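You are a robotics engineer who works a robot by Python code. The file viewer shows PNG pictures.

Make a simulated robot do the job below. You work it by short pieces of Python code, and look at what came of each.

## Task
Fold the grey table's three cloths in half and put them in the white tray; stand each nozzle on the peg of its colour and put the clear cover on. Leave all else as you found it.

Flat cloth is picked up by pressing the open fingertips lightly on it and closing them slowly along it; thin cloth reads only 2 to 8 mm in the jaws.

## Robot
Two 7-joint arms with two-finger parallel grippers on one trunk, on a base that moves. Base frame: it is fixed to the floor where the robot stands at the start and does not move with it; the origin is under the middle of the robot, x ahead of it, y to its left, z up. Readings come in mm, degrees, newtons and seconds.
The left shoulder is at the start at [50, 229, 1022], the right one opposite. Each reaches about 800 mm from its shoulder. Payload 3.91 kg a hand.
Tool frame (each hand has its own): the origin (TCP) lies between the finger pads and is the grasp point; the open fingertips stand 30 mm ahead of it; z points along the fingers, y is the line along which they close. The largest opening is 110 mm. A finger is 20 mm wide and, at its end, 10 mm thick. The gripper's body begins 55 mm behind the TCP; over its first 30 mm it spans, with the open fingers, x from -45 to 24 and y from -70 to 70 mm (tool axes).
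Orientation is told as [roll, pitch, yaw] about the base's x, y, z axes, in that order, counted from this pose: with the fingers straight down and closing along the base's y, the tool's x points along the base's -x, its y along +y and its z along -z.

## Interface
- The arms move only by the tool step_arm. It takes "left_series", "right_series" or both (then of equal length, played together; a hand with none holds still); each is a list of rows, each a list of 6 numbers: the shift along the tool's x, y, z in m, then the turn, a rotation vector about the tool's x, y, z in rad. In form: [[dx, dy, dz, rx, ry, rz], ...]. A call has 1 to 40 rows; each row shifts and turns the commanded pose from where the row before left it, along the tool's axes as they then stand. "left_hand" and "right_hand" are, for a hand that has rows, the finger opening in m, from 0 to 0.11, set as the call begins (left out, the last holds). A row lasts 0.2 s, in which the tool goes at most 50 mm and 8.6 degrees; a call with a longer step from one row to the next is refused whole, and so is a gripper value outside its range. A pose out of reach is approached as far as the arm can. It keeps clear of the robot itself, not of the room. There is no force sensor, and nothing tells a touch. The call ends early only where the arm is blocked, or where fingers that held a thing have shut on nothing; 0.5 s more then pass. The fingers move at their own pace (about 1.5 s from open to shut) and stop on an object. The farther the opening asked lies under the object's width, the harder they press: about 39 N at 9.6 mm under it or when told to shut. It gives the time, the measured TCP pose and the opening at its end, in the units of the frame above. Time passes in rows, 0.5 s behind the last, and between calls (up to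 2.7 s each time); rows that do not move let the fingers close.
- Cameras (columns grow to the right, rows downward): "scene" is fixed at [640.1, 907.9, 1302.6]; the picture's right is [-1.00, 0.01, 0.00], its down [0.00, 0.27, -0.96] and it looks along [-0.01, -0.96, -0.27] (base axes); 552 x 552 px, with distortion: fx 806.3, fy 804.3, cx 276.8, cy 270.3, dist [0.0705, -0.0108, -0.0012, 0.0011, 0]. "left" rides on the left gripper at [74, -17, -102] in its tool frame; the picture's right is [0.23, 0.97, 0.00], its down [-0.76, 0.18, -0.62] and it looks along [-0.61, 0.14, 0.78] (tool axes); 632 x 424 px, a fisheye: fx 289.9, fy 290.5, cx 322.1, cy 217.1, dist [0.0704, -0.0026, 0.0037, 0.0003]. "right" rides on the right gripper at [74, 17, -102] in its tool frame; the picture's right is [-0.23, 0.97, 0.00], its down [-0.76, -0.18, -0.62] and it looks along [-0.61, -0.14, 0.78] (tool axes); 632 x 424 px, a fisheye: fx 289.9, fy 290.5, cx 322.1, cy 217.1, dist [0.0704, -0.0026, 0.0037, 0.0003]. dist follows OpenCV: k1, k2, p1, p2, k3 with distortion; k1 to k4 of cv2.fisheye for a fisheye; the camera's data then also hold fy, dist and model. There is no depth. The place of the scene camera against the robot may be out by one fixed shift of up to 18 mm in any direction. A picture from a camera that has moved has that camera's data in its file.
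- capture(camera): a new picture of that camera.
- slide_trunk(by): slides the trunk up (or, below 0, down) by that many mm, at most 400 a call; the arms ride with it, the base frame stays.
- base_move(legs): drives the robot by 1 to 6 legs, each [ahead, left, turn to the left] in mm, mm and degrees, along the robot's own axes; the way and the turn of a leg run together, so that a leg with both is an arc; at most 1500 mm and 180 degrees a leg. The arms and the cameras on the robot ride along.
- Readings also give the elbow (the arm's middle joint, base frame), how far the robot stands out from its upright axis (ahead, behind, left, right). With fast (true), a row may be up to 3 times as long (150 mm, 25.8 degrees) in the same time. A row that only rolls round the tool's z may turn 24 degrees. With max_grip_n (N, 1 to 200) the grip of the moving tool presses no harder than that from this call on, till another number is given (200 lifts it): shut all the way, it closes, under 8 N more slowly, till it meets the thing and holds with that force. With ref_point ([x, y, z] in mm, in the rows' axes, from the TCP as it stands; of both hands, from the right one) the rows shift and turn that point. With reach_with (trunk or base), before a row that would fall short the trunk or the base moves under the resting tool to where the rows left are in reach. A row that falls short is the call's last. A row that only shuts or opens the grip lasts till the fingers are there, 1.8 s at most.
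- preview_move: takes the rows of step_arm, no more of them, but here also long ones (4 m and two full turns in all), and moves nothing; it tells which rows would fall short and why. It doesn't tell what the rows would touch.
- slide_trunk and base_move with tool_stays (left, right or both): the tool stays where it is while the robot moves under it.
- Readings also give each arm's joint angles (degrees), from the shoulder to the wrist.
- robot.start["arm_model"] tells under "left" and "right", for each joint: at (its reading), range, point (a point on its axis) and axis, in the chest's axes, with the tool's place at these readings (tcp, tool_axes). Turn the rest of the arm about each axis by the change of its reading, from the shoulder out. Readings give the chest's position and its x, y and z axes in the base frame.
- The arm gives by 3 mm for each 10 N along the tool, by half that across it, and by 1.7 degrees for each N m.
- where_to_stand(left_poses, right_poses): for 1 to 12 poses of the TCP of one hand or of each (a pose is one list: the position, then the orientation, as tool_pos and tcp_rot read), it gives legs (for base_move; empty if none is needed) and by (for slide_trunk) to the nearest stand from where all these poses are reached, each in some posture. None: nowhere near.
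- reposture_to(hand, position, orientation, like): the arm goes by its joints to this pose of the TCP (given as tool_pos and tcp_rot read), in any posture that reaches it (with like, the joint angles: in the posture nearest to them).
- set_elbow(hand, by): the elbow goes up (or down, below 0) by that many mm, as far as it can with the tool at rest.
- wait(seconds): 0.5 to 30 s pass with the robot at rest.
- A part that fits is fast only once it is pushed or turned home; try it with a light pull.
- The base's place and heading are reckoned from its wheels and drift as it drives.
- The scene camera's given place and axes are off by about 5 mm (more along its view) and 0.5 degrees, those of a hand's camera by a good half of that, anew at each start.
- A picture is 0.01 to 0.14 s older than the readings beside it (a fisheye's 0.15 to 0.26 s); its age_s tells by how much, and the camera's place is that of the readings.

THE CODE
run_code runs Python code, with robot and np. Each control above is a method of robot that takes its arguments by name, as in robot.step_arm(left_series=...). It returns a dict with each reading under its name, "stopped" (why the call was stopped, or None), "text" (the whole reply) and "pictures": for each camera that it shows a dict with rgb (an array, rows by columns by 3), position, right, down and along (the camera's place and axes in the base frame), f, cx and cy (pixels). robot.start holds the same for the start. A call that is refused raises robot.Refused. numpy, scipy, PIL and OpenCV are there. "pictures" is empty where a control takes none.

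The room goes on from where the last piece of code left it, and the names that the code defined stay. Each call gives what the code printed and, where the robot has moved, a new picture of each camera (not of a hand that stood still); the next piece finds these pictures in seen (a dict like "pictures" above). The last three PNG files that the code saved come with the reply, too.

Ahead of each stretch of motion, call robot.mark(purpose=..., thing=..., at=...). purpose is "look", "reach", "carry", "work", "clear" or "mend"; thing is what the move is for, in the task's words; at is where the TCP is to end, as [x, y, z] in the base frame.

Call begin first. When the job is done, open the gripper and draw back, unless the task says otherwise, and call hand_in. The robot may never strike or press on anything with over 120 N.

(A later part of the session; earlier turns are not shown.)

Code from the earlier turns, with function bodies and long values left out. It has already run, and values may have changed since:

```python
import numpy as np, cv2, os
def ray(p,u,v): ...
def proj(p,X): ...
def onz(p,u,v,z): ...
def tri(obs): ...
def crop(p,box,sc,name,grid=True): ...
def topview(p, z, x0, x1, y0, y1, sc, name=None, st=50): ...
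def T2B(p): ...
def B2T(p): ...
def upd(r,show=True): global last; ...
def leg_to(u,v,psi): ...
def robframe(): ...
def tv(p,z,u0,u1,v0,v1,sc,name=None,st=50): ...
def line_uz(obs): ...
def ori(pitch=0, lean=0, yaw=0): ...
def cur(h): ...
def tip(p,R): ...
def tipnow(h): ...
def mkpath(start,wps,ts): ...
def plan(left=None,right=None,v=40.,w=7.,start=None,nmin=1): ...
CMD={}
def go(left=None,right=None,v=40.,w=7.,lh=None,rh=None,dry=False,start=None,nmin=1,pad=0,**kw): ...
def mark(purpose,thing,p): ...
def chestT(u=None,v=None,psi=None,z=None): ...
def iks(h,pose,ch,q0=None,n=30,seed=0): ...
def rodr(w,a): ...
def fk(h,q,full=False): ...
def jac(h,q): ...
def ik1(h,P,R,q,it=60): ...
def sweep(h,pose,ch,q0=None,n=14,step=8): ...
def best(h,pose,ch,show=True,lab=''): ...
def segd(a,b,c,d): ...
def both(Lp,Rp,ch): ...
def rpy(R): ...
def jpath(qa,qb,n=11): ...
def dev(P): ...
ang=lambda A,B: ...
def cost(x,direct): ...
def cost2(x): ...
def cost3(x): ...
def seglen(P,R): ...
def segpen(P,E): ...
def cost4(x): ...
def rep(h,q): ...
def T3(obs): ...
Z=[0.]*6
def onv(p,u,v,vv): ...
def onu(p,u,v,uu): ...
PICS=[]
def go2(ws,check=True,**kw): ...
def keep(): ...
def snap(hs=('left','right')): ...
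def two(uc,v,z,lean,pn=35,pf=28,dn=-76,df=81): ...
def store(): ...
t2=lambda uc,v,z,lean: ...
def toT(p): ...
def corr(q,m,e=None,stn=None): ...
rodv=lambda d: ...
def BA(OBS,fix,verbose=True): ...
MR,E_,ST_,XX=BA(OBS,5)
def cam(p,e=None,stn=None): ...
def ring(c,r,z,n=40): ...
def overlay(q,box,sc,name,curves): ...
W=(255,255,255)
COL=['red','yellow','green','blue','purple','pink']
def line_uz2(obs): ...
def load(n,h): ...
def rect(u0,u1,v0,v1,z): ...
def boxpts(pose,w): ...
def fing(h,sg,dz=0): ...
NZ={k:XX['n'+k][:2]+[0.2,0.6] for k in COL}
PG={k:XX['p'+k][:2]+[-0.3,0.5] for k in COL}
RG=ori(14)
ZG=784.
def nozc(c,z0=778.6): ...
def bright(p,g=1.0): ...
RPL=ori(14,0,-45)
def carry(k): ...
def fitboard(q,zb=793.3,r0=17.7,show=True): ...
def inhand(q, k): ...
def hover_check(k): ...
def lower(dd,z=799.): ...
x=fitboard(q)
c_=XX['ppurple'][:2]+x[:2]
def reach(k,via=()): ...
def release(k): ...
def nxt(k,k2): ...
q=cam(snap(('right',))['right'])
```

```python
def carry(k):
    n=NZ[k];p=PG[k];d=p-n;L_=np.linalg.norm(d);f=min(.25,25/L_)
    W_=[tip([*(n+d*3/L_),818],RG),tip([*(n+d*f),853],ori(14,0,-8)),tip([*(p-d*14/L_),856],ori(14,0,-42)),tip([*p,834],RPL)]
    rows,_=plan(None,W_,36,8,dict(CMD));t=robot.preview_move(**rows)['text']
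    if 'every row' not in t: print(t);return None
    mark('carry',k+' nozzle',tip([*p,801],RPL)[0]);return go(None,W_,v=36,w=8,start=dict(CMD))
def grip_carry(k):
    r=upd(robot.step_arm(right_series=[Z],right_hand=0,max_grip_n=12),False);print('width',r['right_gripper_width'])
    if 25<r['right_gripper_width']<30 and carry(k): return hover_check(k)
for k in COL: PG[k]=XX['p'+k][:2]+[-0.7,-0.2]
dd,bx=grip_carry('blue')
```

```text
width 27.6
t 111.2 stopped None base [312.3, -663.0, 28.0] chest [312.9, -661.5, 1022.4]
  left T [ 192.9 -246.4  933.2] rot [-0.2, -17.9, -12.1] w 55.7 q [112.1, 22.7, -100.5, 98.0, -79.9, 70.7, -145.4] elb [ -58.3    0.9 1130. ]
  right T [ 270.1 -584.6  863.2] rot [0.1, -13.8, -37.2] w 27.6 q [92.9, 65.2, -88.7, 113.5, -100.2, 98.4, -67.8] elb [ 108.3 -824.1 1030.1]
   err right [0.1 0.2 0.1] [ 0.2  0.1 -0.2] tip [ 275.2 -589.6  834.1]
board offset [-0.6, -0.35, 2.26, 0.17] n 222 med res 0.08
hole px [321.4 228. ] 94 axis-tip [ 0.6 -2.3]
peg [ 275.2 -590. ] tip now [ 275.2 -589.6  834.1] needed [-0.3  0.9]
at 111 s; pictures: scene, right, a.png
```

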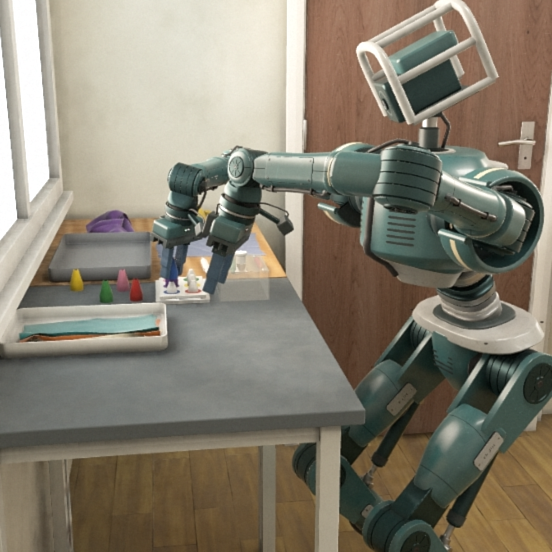

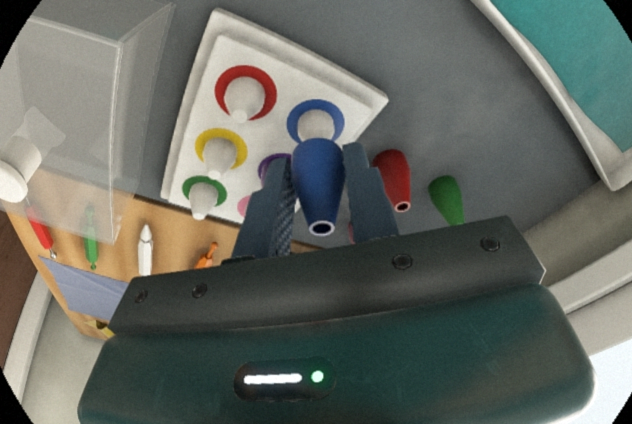

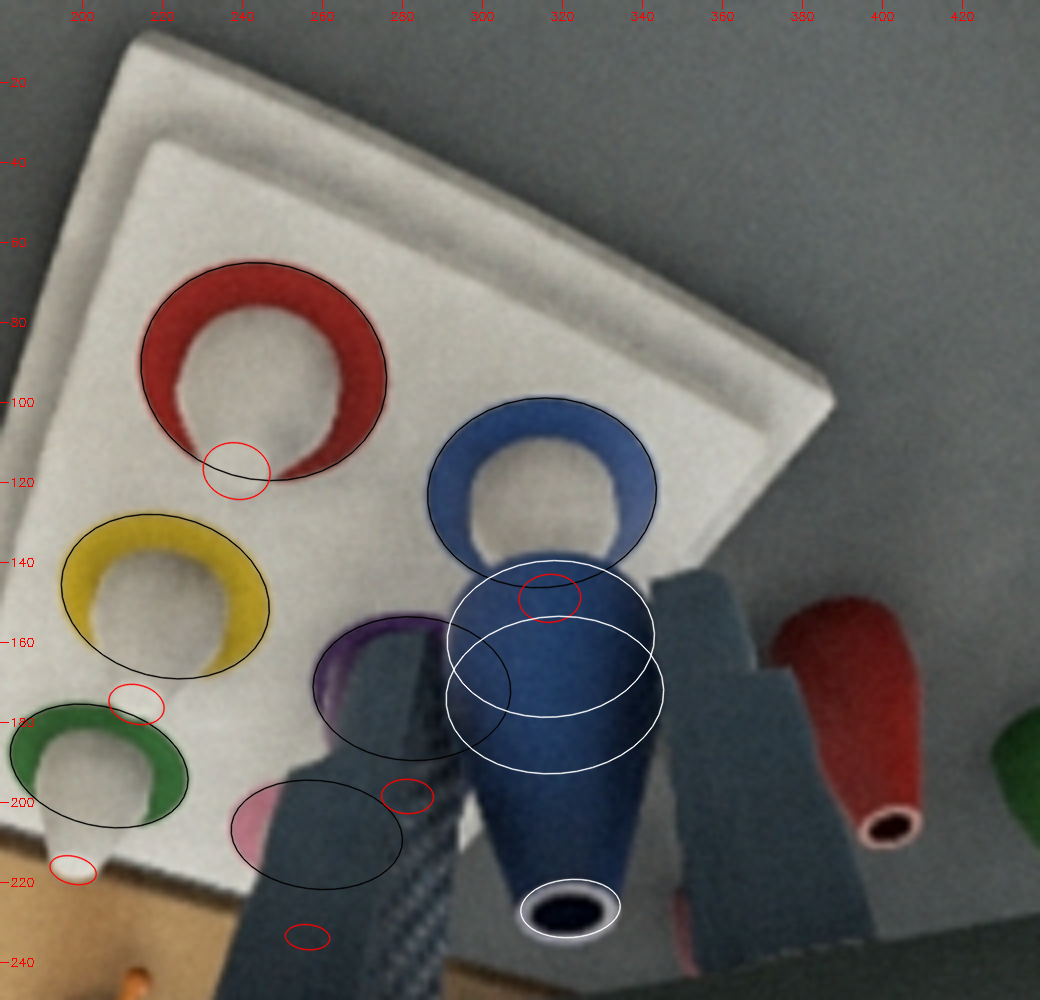

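```python
def place(k,dd,k2=None):
    lower(dd,800.);z=tipnow('right')[2];q=cam(snap(('right',))['right'])
    crop(bright(q,.8),(250,100,390,245),5,'b.png')
    if z>803.5: print('high',z);return
    if k2:
        nxt(k,k2);q=cam(snap(('right',))['right']);overlay(bright(q,.7),(250,110,400,250),5,'a.png',nozc(NZ[k2]))
place('blue',np.array([0,.4]),'pink')
```

```text
t 112.4 stopped None base [312.3, -663.0, 28.0] chest [312.6, -661.5, 1022.5]
  left T [ 192.7 -246.4  933.5] rot [-0.2, -17.9, -12.1] w 55.7 q [112.1, 22.7, -100.5, 98.0, -79.9, 70.7, -145.4] elb [ -58.3    0.9 1130. ]
  right T [ 270.6 -584.6  830.9] rot [0.1, -13.9, -37.1] w 27.6 q [89.1, 65.2, -90.4, 113.5, -103.6, 94.5, -67.0] elb [ 108.4 -824.1 1020. ]
   err right [ 0.6 -0.3  1.8] [ 0.1  0.  -0.1] tip [ 275.7 -589.7  801.8]
t 115.6 stopped None base [312.3, -663.0, 28.0] chest [312.9, -661.5, 1022.9]
  left T [ 193.  -246.5  933.3] rot [-0.2, -17.9, -12.1] w 55.7 q [112.1, 22.7, -100.5, 98.0, -80.0, 70.7, -145.3] elb [ -58.3    0.9 1130. ]
  right T [ 377.4 -677.3  813. ] rot [-0.2, -13.9, 8.2] w 41.4 q [86.0, 71.4, -89.5, 89.9, -100.3, 76.1, -140.2] elb [  84.9 -848.  1015.1]
   err right [ 0.5  0.  -0.1] [-0.2  0.1  0.2] tip [ 384.6 -677.4  783.9]
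at 116 s; pictures: scene, right, b.png, a.png
```

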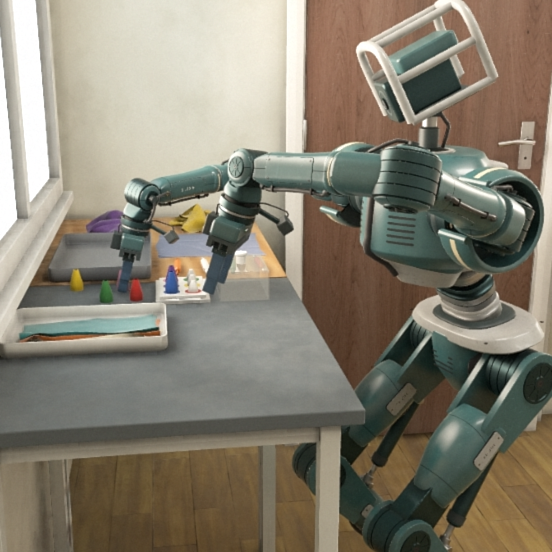

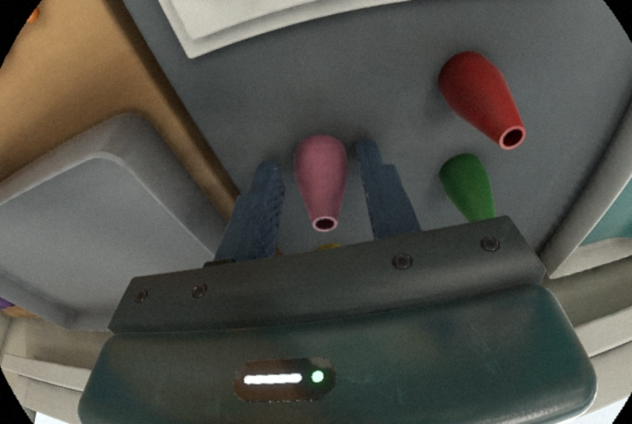

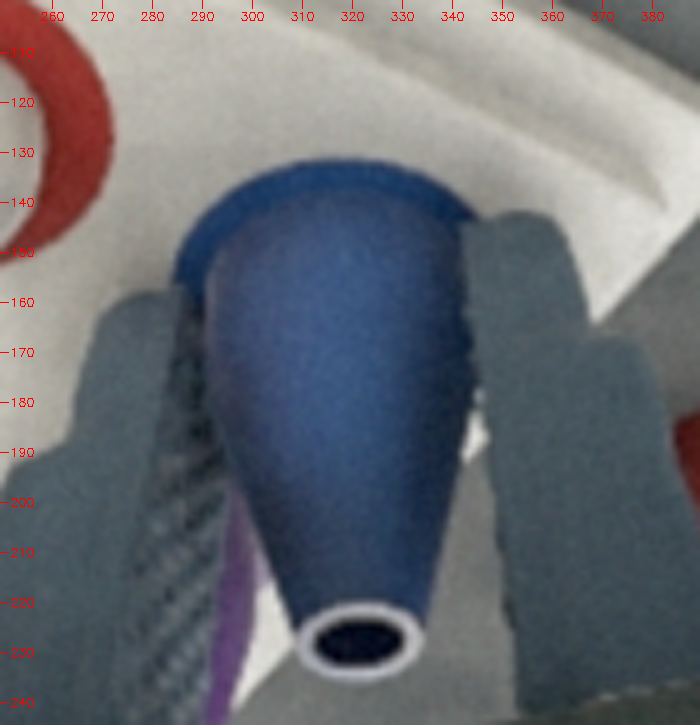

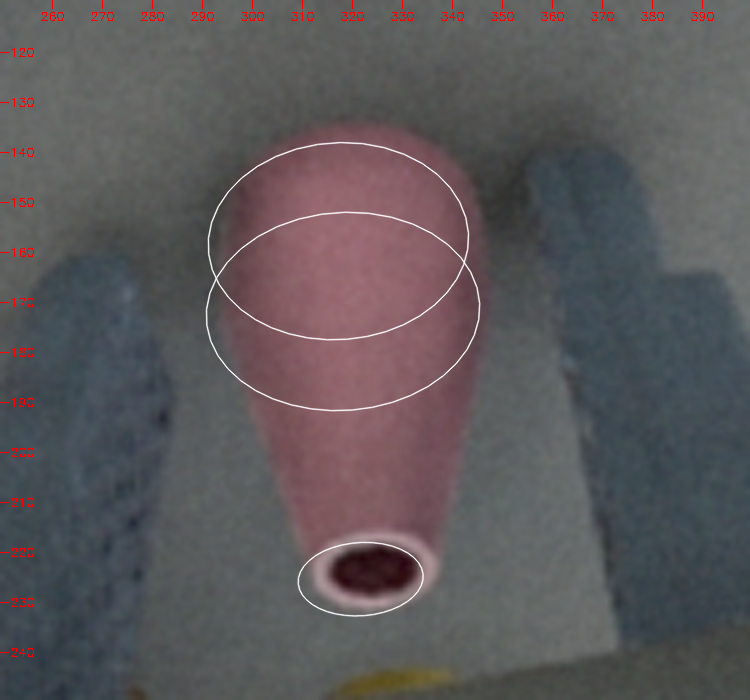

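```python
dd,bx=grip_carry('pink')
```

```text
width 28.1
t 119.6 stopped None base [312.3, -663.0, 28.0] chest [313.0, -661.5, 1022.6]
  left T [ 193.  -246.5  933.2] rot [-0.2, -17.9, -12.1] w 55.7 q [112.1, 22.7, -100.5, 98.0, -80.0, 70.7, -145.4] elb [ -58.3    0.9 1130. ]
  right T [ 271.6 -677.1  863.6] rot [0.0, -14.1, -36.9] w 28.1 q [93.5, 80.0, -89.0, 114.3, -101.6, 95.9, -81.8] elb [  48.4 -876.3 1027. ]
   err right [-0.2  0.4  0.5] [-0.1 -0.1  0.1] tip [ 276.8 -682.2  834.5]
board offset [0.31, -0.26, 1.77, 0.24] n 186 med res 0.1
hole px [321.6 229.2] 92 axis-tip [ 1.4 -2.9]
peg [ 277.9 -682.7] tip now [ 276.8 -682.2  834.5] needed [0.3 1.3]
at 120 s; pictures: scene, right, a.png
```

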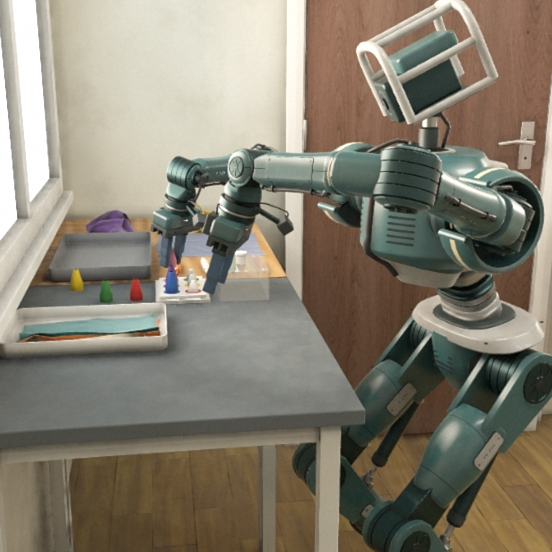

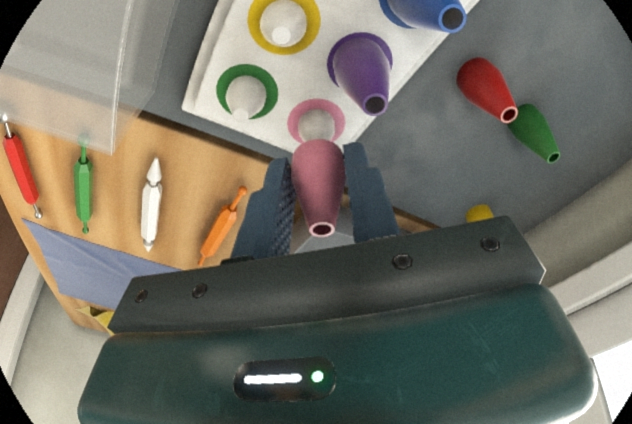

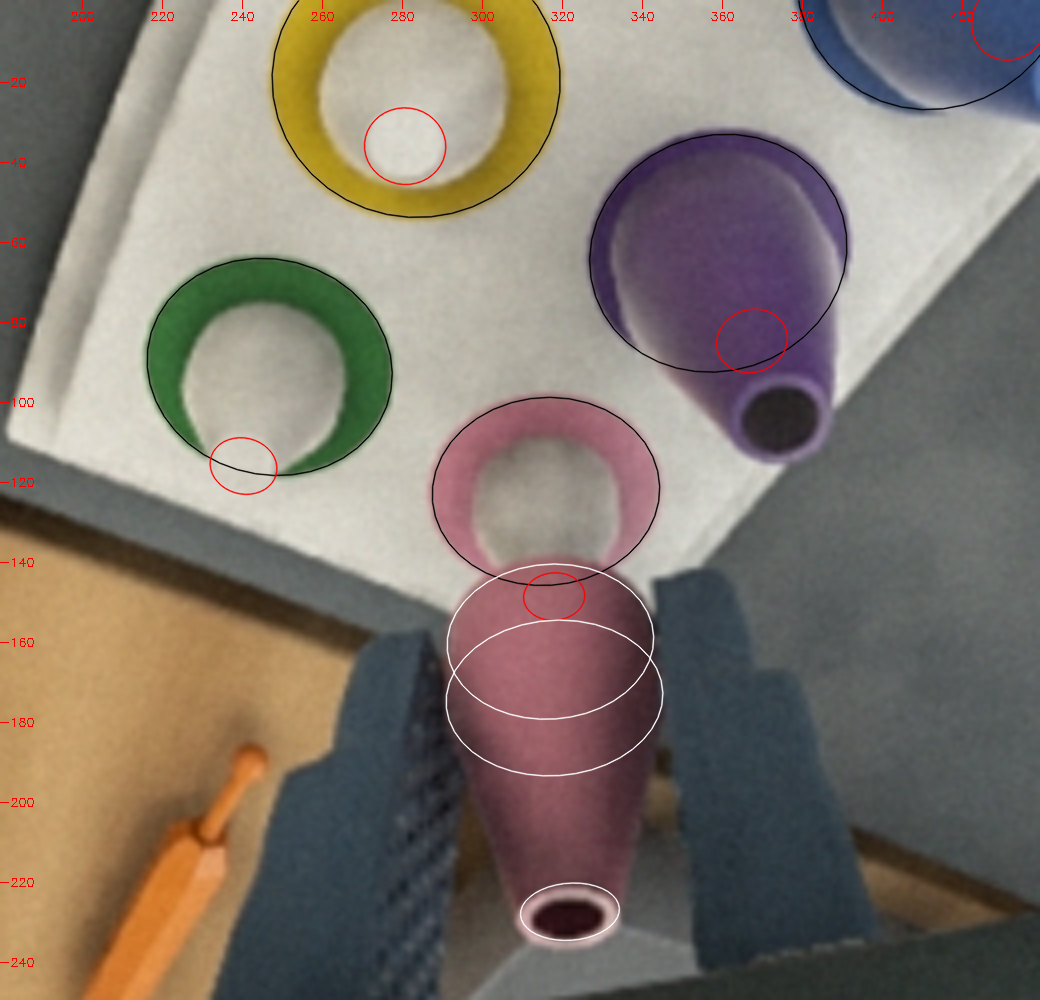

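```python
place('pink',np.array([0.2,.9]),'red')
```

```text
t 120.9 stopped None base [312.3, -663.0, 28.0] chest [312.5, -661.4, 1022.8]
  left T [ 192.6 -246.3  933.5] rot [-0.2, -17.9, -12.1] w 55.7 q [112.1, 22.7, -100.5, 98.0, -80.0, 70.7, -145.4] elb [ -58.3    0.9 1130. ]
  right T [ 272.9 -676.5  830.9] rot [0.1, -14.2, -37.0] w 28.1 q [89.5, 79.9, -90.9, 114.3, -104.7, 91.0, -80.6] elb [  48.6 -876.4 1021.9]
   err right [0.9 0.1 1.8] [-0.1 -0.2  0. ] tip [ 278.2 -681.6  801.8]
t 124.0 stopped None base [312.3, -663.0, 28.0] chest [312.9, -661.5, 1022.9]
  left T [ 193.  -246.5  933.3] rot [-0.2, -17.9, -12.1] w 55.7 q [112.1, 22.7, -100.5, 98.0, -80.0, 70.7, -145.3] elb [ -58.3    0.9 1130. ]
  right T [ 345.5 -600.   813. ] rot [0.0, -13.8, 8.0] w 42.1 q [86.8, 66.3, -90.5, 99.5, -103.1, 78.6, -125.3] elb [ 104.7 -828.6 1015.1]
   err right [ 1.   0.1 -0.1] [-0.   0.2  0. ] tip [ 352.6 -600.   783.9]
at 124 s; pictures: scene, right, b.png, a.png
```

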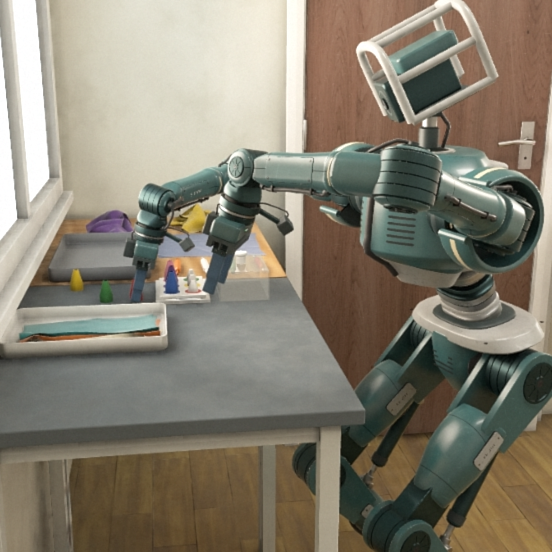

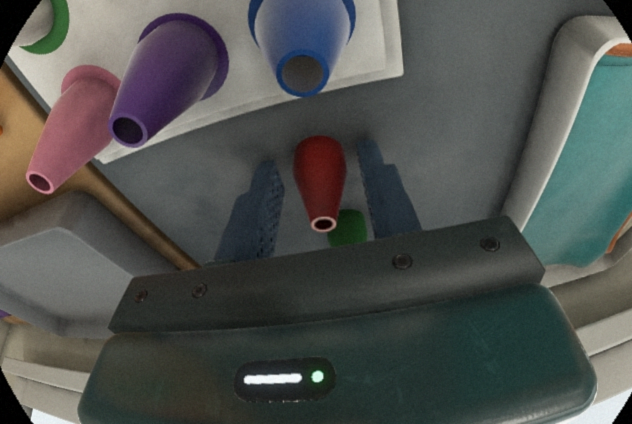

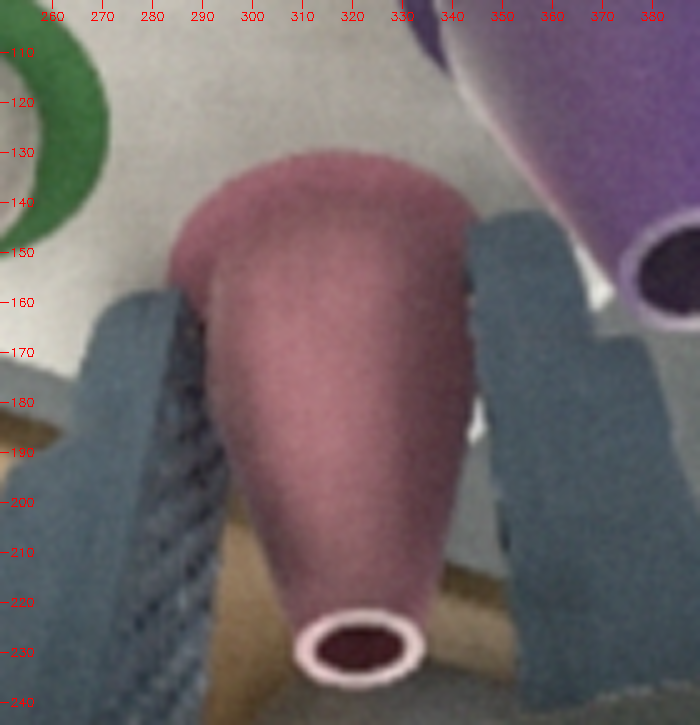

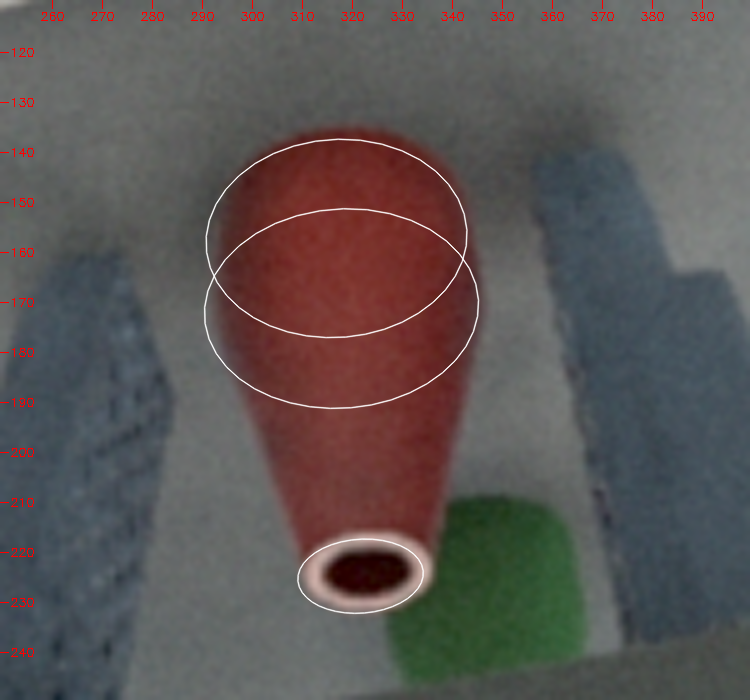

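```python
def carry(k):
    n=NZ[k];p=PG[k];d=p-n;L_=np.linalg.norm(d);f=min(.2,22/L_)
    W_=[tip([*(n+d*3/L_),822],RG),tip([*(n+d*f),861],ori(14,0,-8)),tip([*(p-d*9/L_),862],ori(14,0,-43)),tip([*p,834],RPL)]
    rows,_=plan(None,W_,34,8,dict(CMD));t=robot.preview_move(**rows)['text']
    if 'every row' not in t: print(t);return None
    mark('carry',k+' nozzle',tip([*p,801],RPL)[0]);return go(None,W_,v=34,w=8,start=dict(CMD))
def nxt(k,k2):
    T=release(k);n=NZ[k2];d=n-T[:2];L_=np.linalg.norm(d);f=min(.2,16/L_)
    return reach(k2,[tip([*T[:2],840],RPL),tip([*(T[:2]+d*f),862],ori(14,0,-40)),tip([*(n-d*25/L_),858],ori(14,0,-4))])
for k in COL: PG[k]=XX['p'+k][:2]+[-0.7,0.3]
dd,bx=grip_carry('red')
```

```text
width 27.1
t 128.1 stopped None base [312.3, -663.0, 28.0] chest [312.9, -661.5, 1022.8]
  left T [ 192.9 -246.4  933.3] rot [-0.2, -17.9, -12.1] w 55.7 q [112.1, 22.7, -100.5, 98.0, -80.0, 70.7, -145.3] elb [ -58.3    0.9 1130. ]
  right T [ 224.7 -585.2  863. ] rot [-0.3, -13.9, -36.7] w 27.1 q [93.1, 68.4, -88.5, 123.4, -98.7, 100.0, -61.5] elb [  96.5 -836.6 1029.9]
   err right [ 0.8  0.  -0.1] [-0.1  0.3  0.2] tip [ 229.8 -590.4  833.9]
board offset [0.28, -0.83, 1.43, 0.22] n 115 med res 0.07
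hole px [339.1 241.1] 14 axis-tip [14.4 -7.1]
peg [ 230.  -591.5] tip now [ 229.8 -590.4  833.9] needed [-8.4  3.1]
at 128 s; pictures: scene, right, a.png
```

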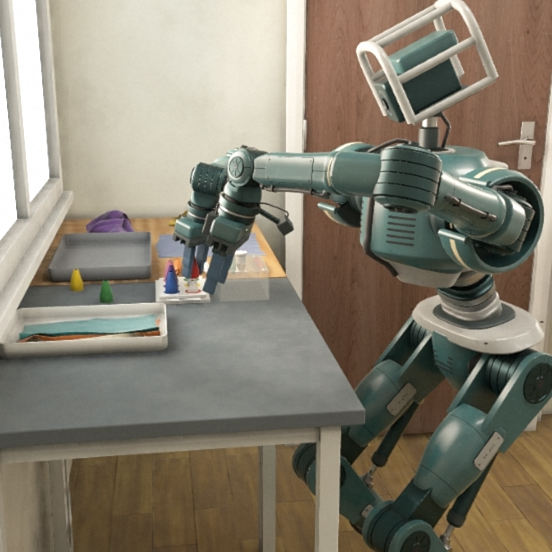

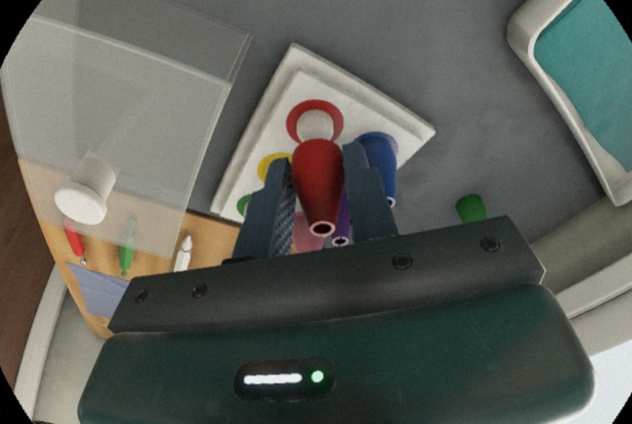

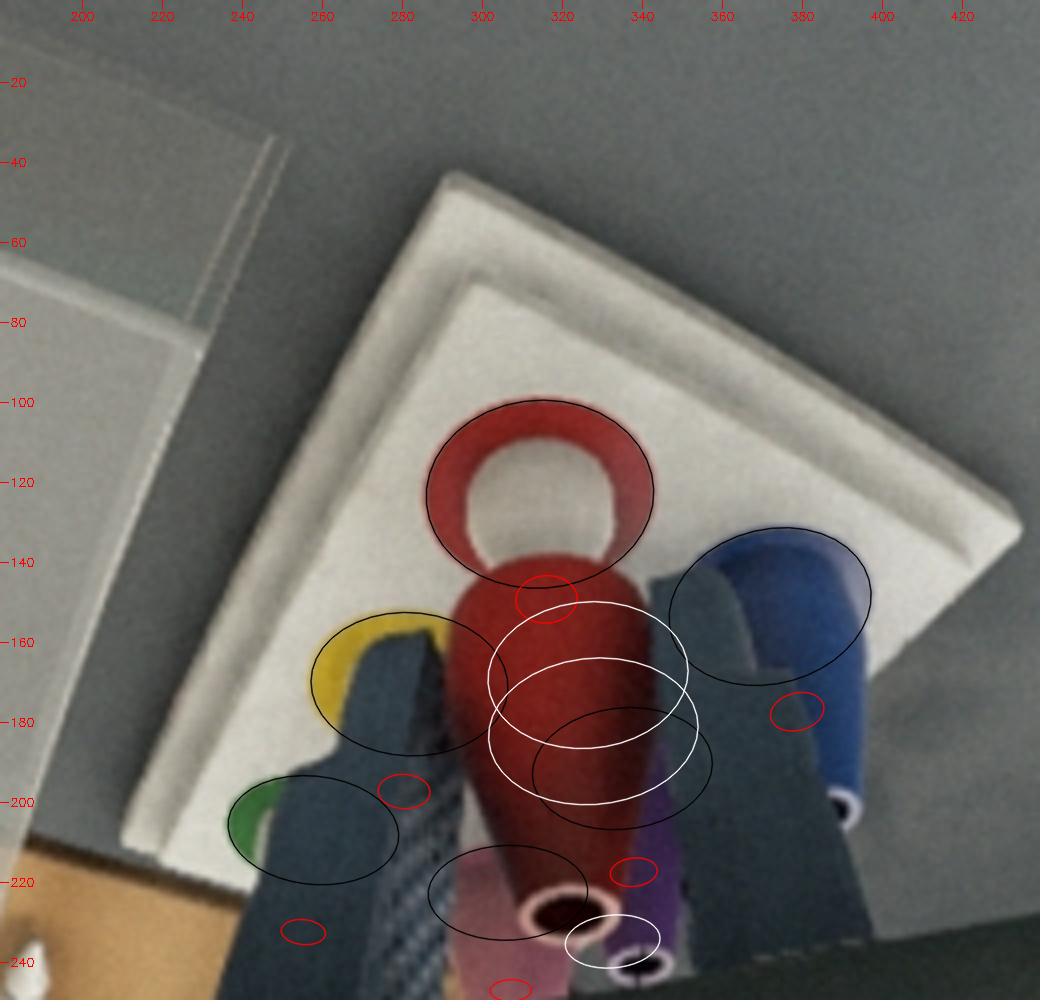

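```python
Rred=PICS[-1][1];bxred=bx
def inhand(q,k):
    g=cv2.GaussianBlur(q['rgb'].astype(np.float32).max(2),(0,0),1)[215:238,307:335]
    sub=g[8:17,10:19];y,x=np.unravel_index(sub.argmin(),sub.shape);y+=8;x+=10
    m=(g<g[y,x]+(np.percentile(g,80)-g[y,x])*.4).astype(np.uint8);n,lab=cv2.connectedComponents(m);ys,xs=np.where(lab==lab[y,x])
    uv=(xs.mean()+307,ys.mean()+215);T=tipnow('right');X=onz(q,*uv,T[2]+822.6-ZG);print('hole px',np.round(uv,1),len(xs),'axis-tip',X[:2]-T[:2]);return X[:2]-T[:2]
inhand(cam(Rred),'red')
place('red',np.array([-0.1,0.1]),'yellow')
```

```text
hole px [321.7 228.5] 107 axis-tip [ 1.4 -2.2]
t 129.4 stopped None base [312.3, -663.0, 28.0] chest [312.7, -661.5, 1022.9]
  left T [ 192.8 -246.4  933.5] rot [-0.2, -17.9, -12.1] w 55.7 q [112.1, 22.7, -100.5, 98.0, -80.0, 70.7, -145.3] elb [ -58.3    0.9 1130. ]
  right T [ 224.5 -585.2  831. ] rot [-0.2, -13.9, -36.7] w 27.1 q [89.0, 68.6, -90.5, 123.6, -103.0, 96.1, -60.7] elb [  96.3 -837.5 1021. ]
   err right [ 0.7 -0.1  1.9] [-0.1  0.2  0.3] tip [ 229.6 -590.4  801.9]
t 133.4 stopped None base [312.3, -663.0, 28.0] chest [312.9, -661.4, 1023.9]
  left T [ 193.  -246.5  933.3] rot [-0.2, -17.9, -12.1] w 55.7 q [112.0, 22.7, -100.6, 98.1, -80.1, 70.6, -145.3] elb [ -58.3    0.9 1130. ]
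  right T [ 481.1 -690.5  813.2] rot [0.3, -13.8, 7.9] w 42.1 q [85.0, 53.3, -85.9, 52.7, -96.9, 75.1, -160.0] elb [ 146.1 -771.8 1008.2]
   err right [1.6 0.3 0.1] [ 0.3  0.2 -0. ] tip [ 488.2 -690.3  784.1]
at 133 s; pictures: scene, right, b.png, a.png
```

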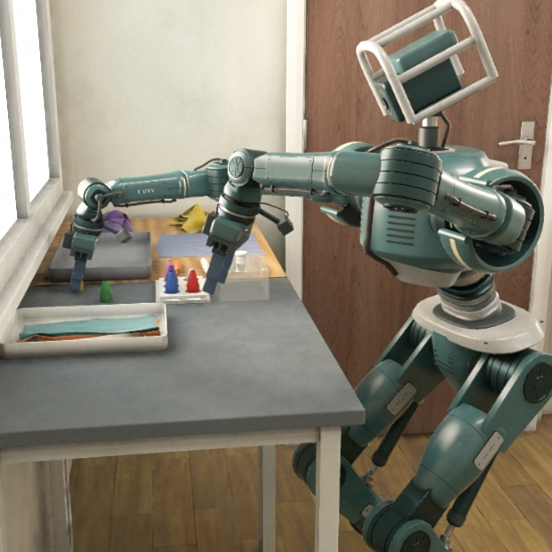

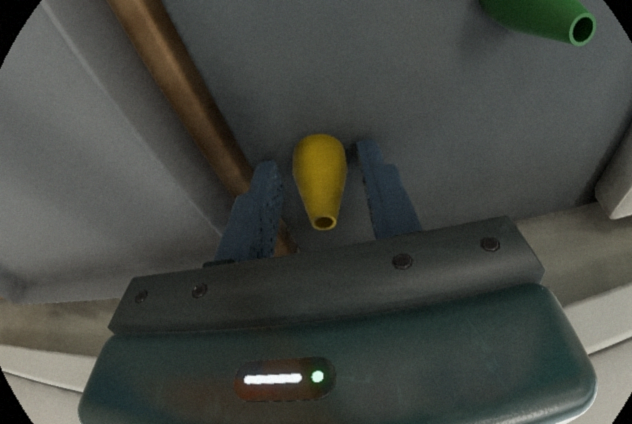

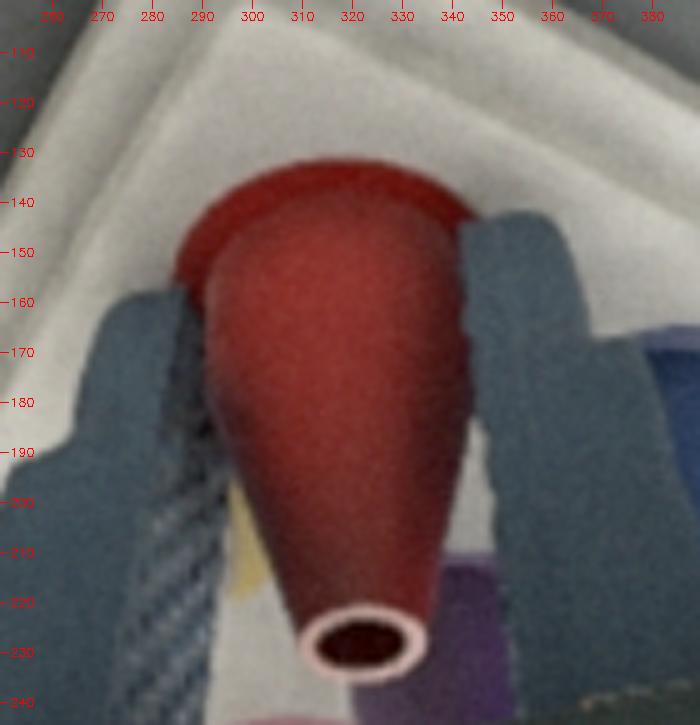

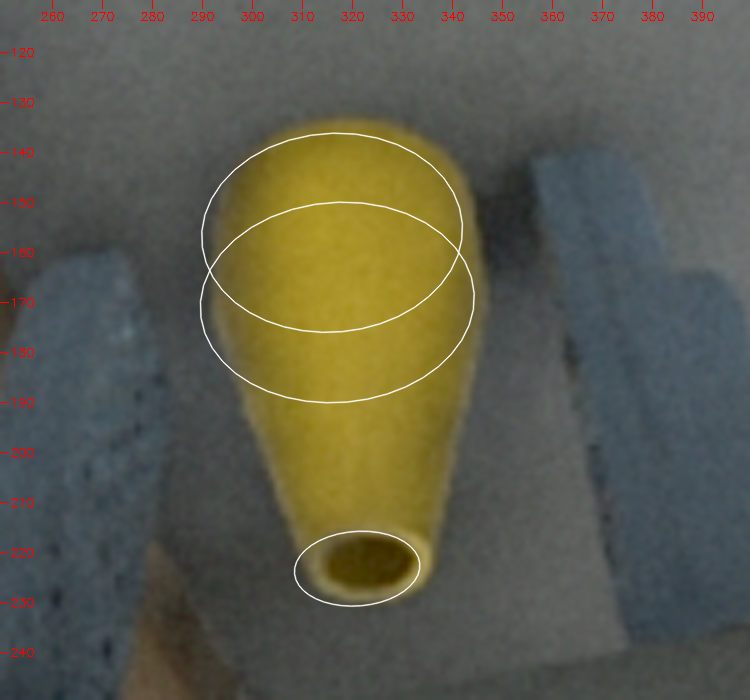

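```python
dd,bx=grip_carry('yellow');Ryel=PICS[-1][1];bxyel=bx
```

```text
width 28.1
t 138.3 stopped None base [312.3, -663.0, 28.0] chest [312.8, -661.5, 1022.8]
  left T [ 193.  -246.6  933.3] rot [-0.2, -17.9, -12.1] w 55.7 q [112.1, 22.7, -100.5, 98.0, -80.0, 70.7, -145.4] elb [ -58.3    0.9 1130. ]
  right T [ 225.5 -631.3  863.2] rot [0.2, -13.9, -37.2] w 28.1 q [91.9, 77.4, -86.9, 124.9, -99.9, 98.8, -68.8] elb [  59.7 -868.8 1027. ]
   err right [0.8 0.  0.1] [ 0.2 -0.1 -0.2] tip [ 230.7 -636.4  834.1]
board offset [0.73, -1.3, 0.76, 0.26] n 153 med res 0.11
hole px [321.4 227. ] 116 axis-tip [ 0.1 -1.8]
peg [ 231.2 -638.1] tip now [ 230.7 -636.4  834.1] needed [ 0.5 -0.7]
at 138 s; pictures: scene, right, a.png
```

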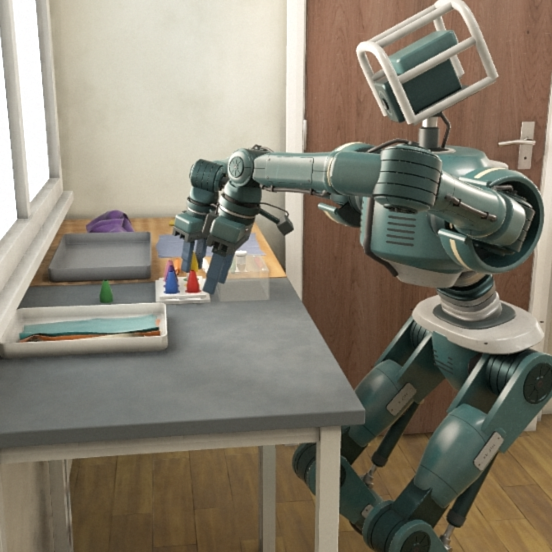

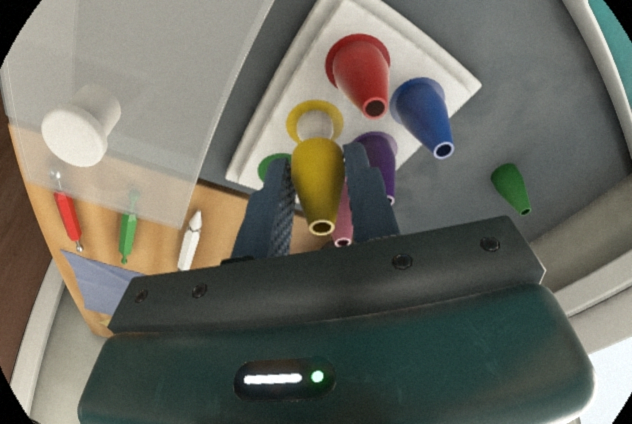

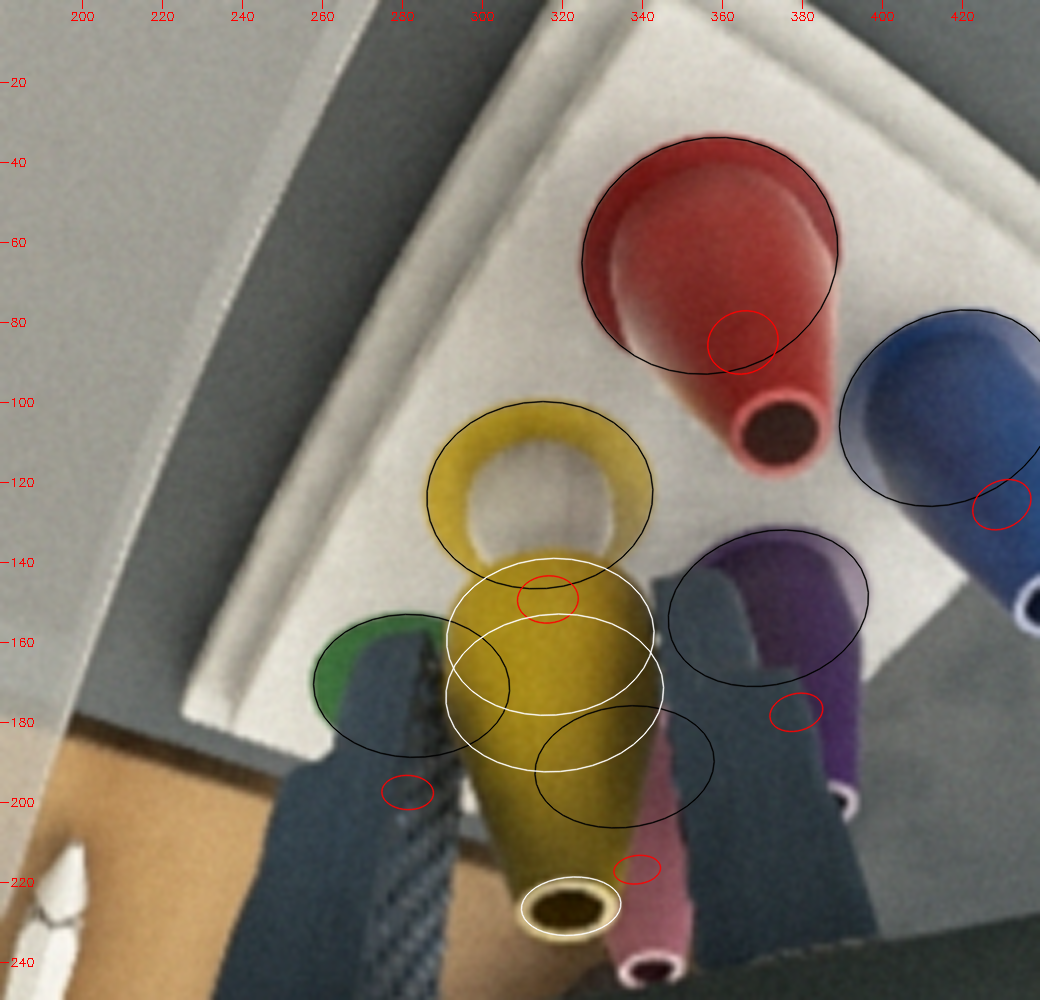

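```python
crop(Rred,(0,0,280,290),4,'a.png');crop(Ryel,(0,0,280,260),4,'b.png')
def triT(obs):
    X,e=tri(obs);return X,e
print(triT([(cam(Rred),80,205),(cam(Ryel),73,136)]))
B_=boxpts(tip([231,-637,800],RPL),42);print(np.linalg.norm(B_-[120,-640,872],axis=1).min())
```

```text
(array([ 122.7, -639.8,  866.7]), [0.2, 0.2])
32.634531899195444
at 138 s; pictures: a.png, b.png
```

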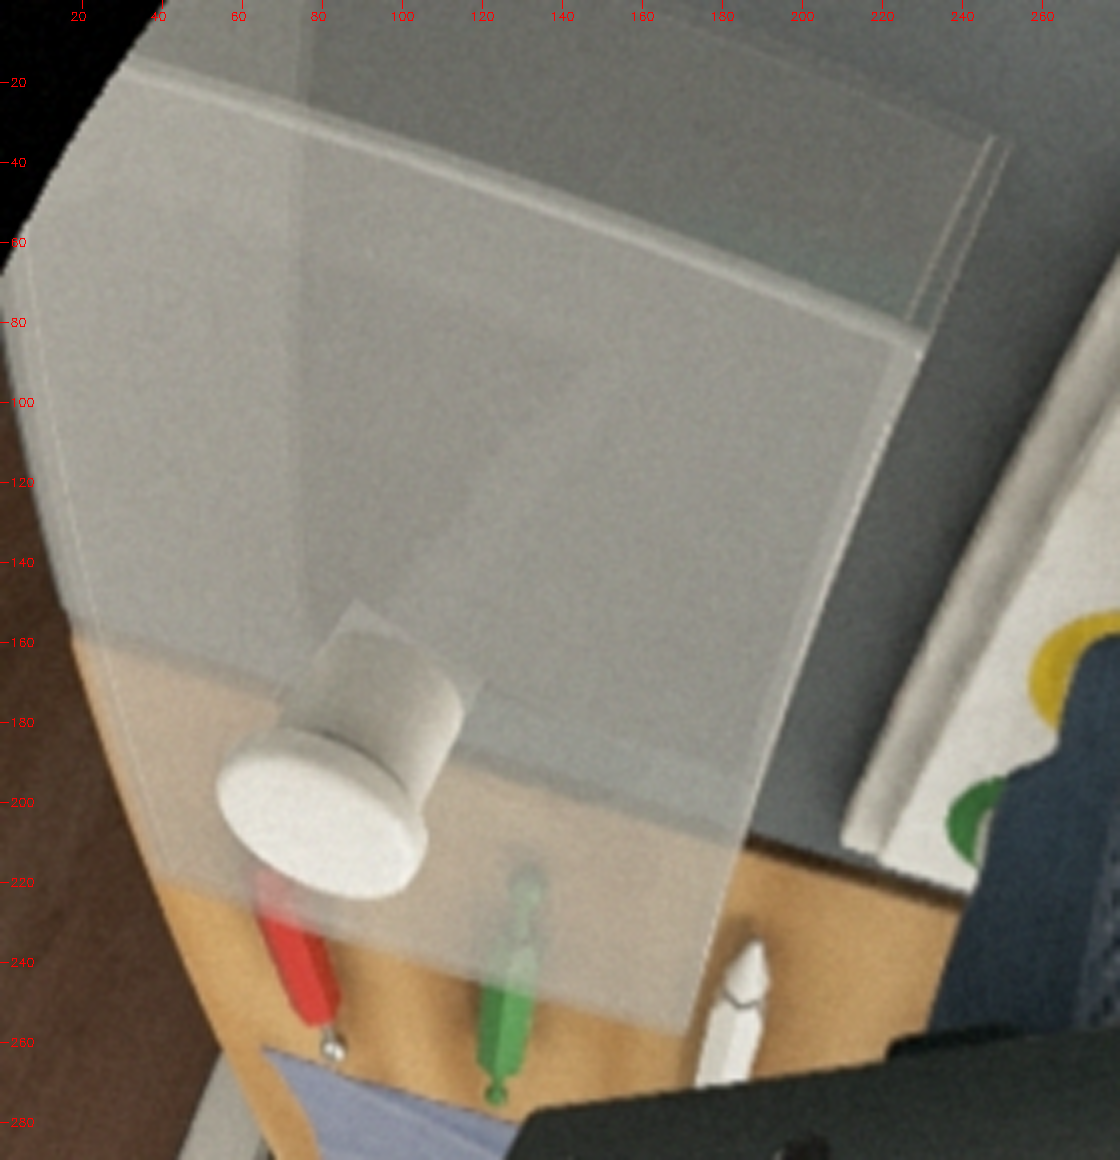

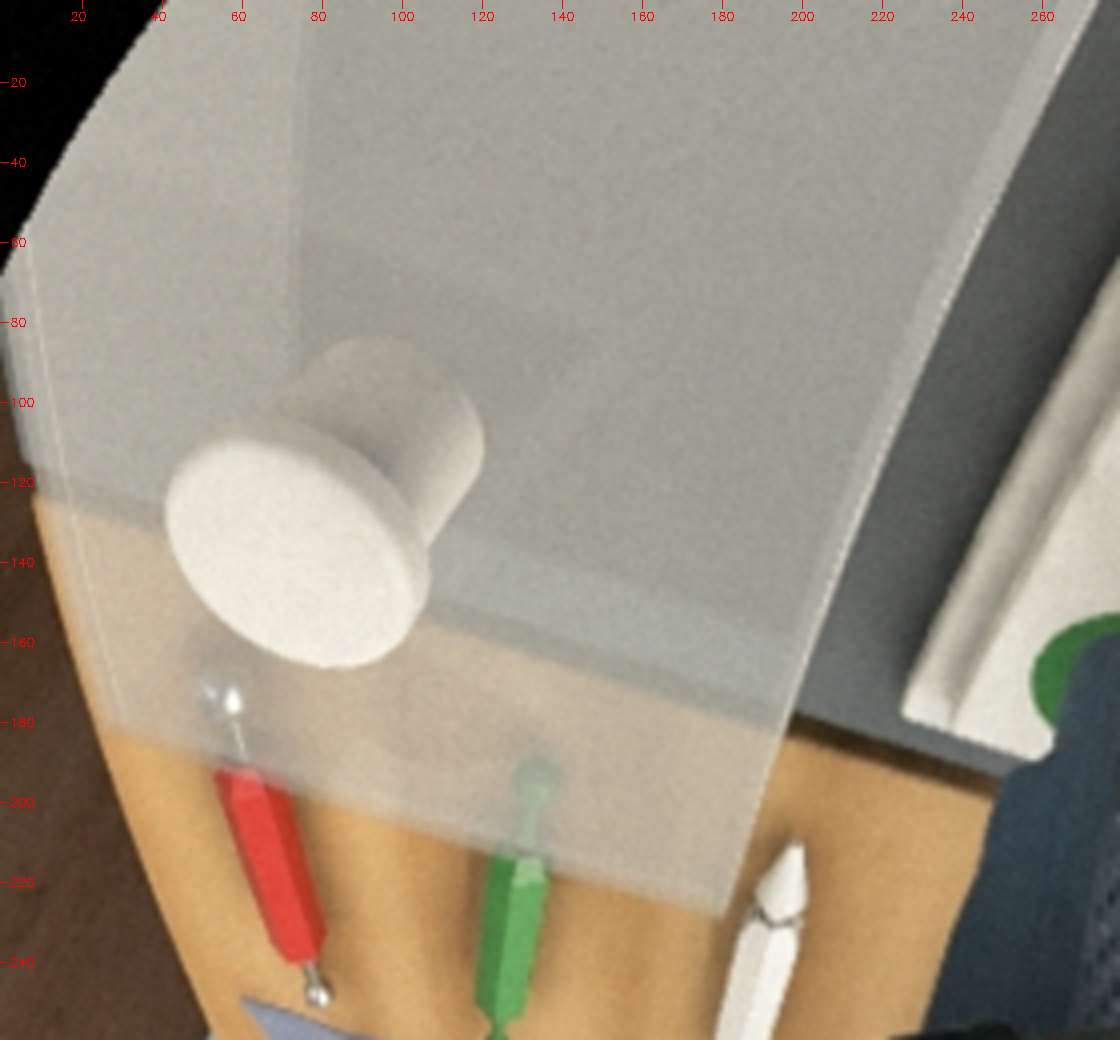

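```python
place('yellow',np.array([0.4,-0.5]),'green')
```

```text
t 139.4 stopped None base [312.3, -663.0, 28.0] chest [312.6, -661.4, 1022.9]
  left T [ 192.8 -246.4  933.4] rot [-0.2, -17.9, -12.1] w 55.7 q [112.1, 22.7, -100.5, 98.0, -80.0, 70.7, -145.4] elb [ -58.3    0.9 1130. ]
  right T [ 225.6 -632.3  831.2] rot [0.2, -14.0, -37.2] w 28.1 q [87.8, 77.7, -89.1, 125.0, -104.2, 94.4, -67.9] elb [  58.6 -869.5 1020. ]
   err right [ 0.5 -0.5  2.1] [ 0.1 -0.1 -0.2] tip [ 230.8 -637.4  802.1]
t 142.7 stopped None base [312.3, -663.0, 28.0] chest [312.5, -661.4, 1024.2]
  left T [ 192.9 -246.4  933.2] rot [-0.2, -17.9, -12.1] w 55.7 q [112.0, 22.7, -100.6, 98.1, -80.1, 70.5, -145.3] elb [ -58.3    0.9 1130.9]
  right T [ 408.3 -594.9  813. ] rot [0.0, -14.1, 8.0] w 42.1 q [86.6, 57.4, -89.9, 81.9, -101.5, 77.0, -134.1] elb [ 134.1 -790.5 1013. ]
   err right [ 0.4  0.3 -0.1] [ 0.  -0.1 -0. ] tip [ 415.6 -594.9  783.9]
at 143 s; pictures: scene, right, b.png, a.png
```

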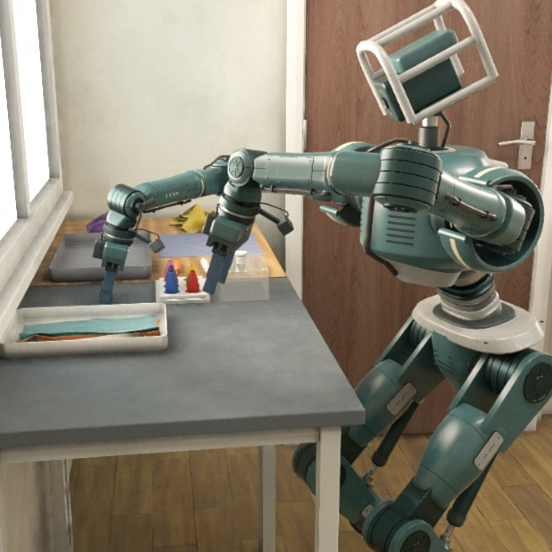

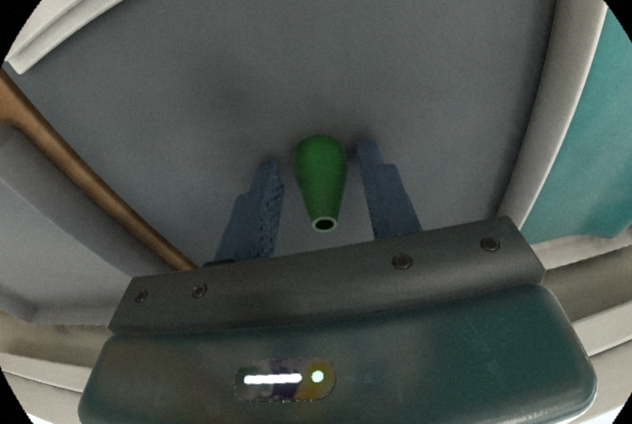

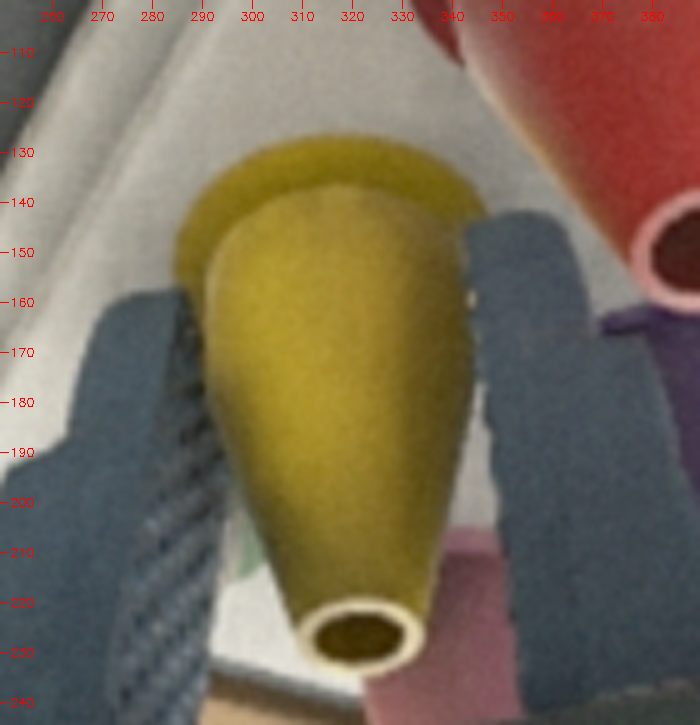

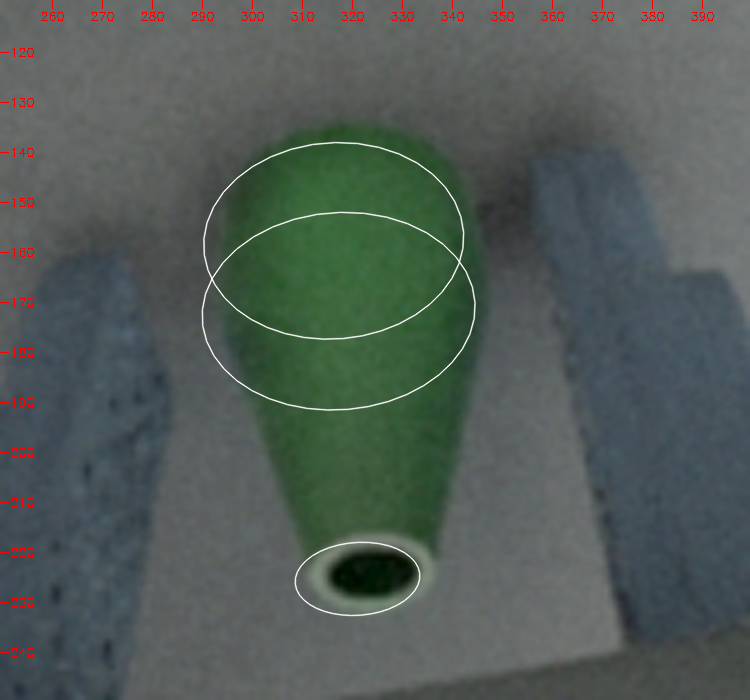

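```python
dd,bx=grip_carry('green');Rgr=PICS[-1][1];bxgr=bx
```

```text
width 28.1
t 146.7 stopped None base [312.3, -663.0, 28.0] chest [312.6, -661.4, 1024.2]
  left T [ 192.9 -246.4  933.3] rot [-0.2, -17.9, -12.1] w 55.7 q [112.0, 22.7, -100.6, 98.1, -80.1, 70.6, -145.3] elb [ -58.3    0.9 1130.9]
  right T [ 226.3 -677.1  863.2] rot [0.0, -13.9, -37.1] w 28.1 q [90.0, 85.4, -85.1, 124.4, -100.8, 97.3, -77.1] elb [  23.  -891.9 1026.1]
   err right [0.8 0.5 0.1] [ 0.1  0.1 -0.1] tip [ 231.4 -682.2  834.1]
board offset [0.72, -0.77, 1.59, 0.17] n 169 med res 0.15
hole px [321.4 229. ] 109 axis-tip [ 1.5 -3.2]
peg [ 232.  -683.7] tip now [ 231.4 -682.2  834.1] needed [-0.2  0.4]
at 147 s; pictures: scene, right, a.png
```

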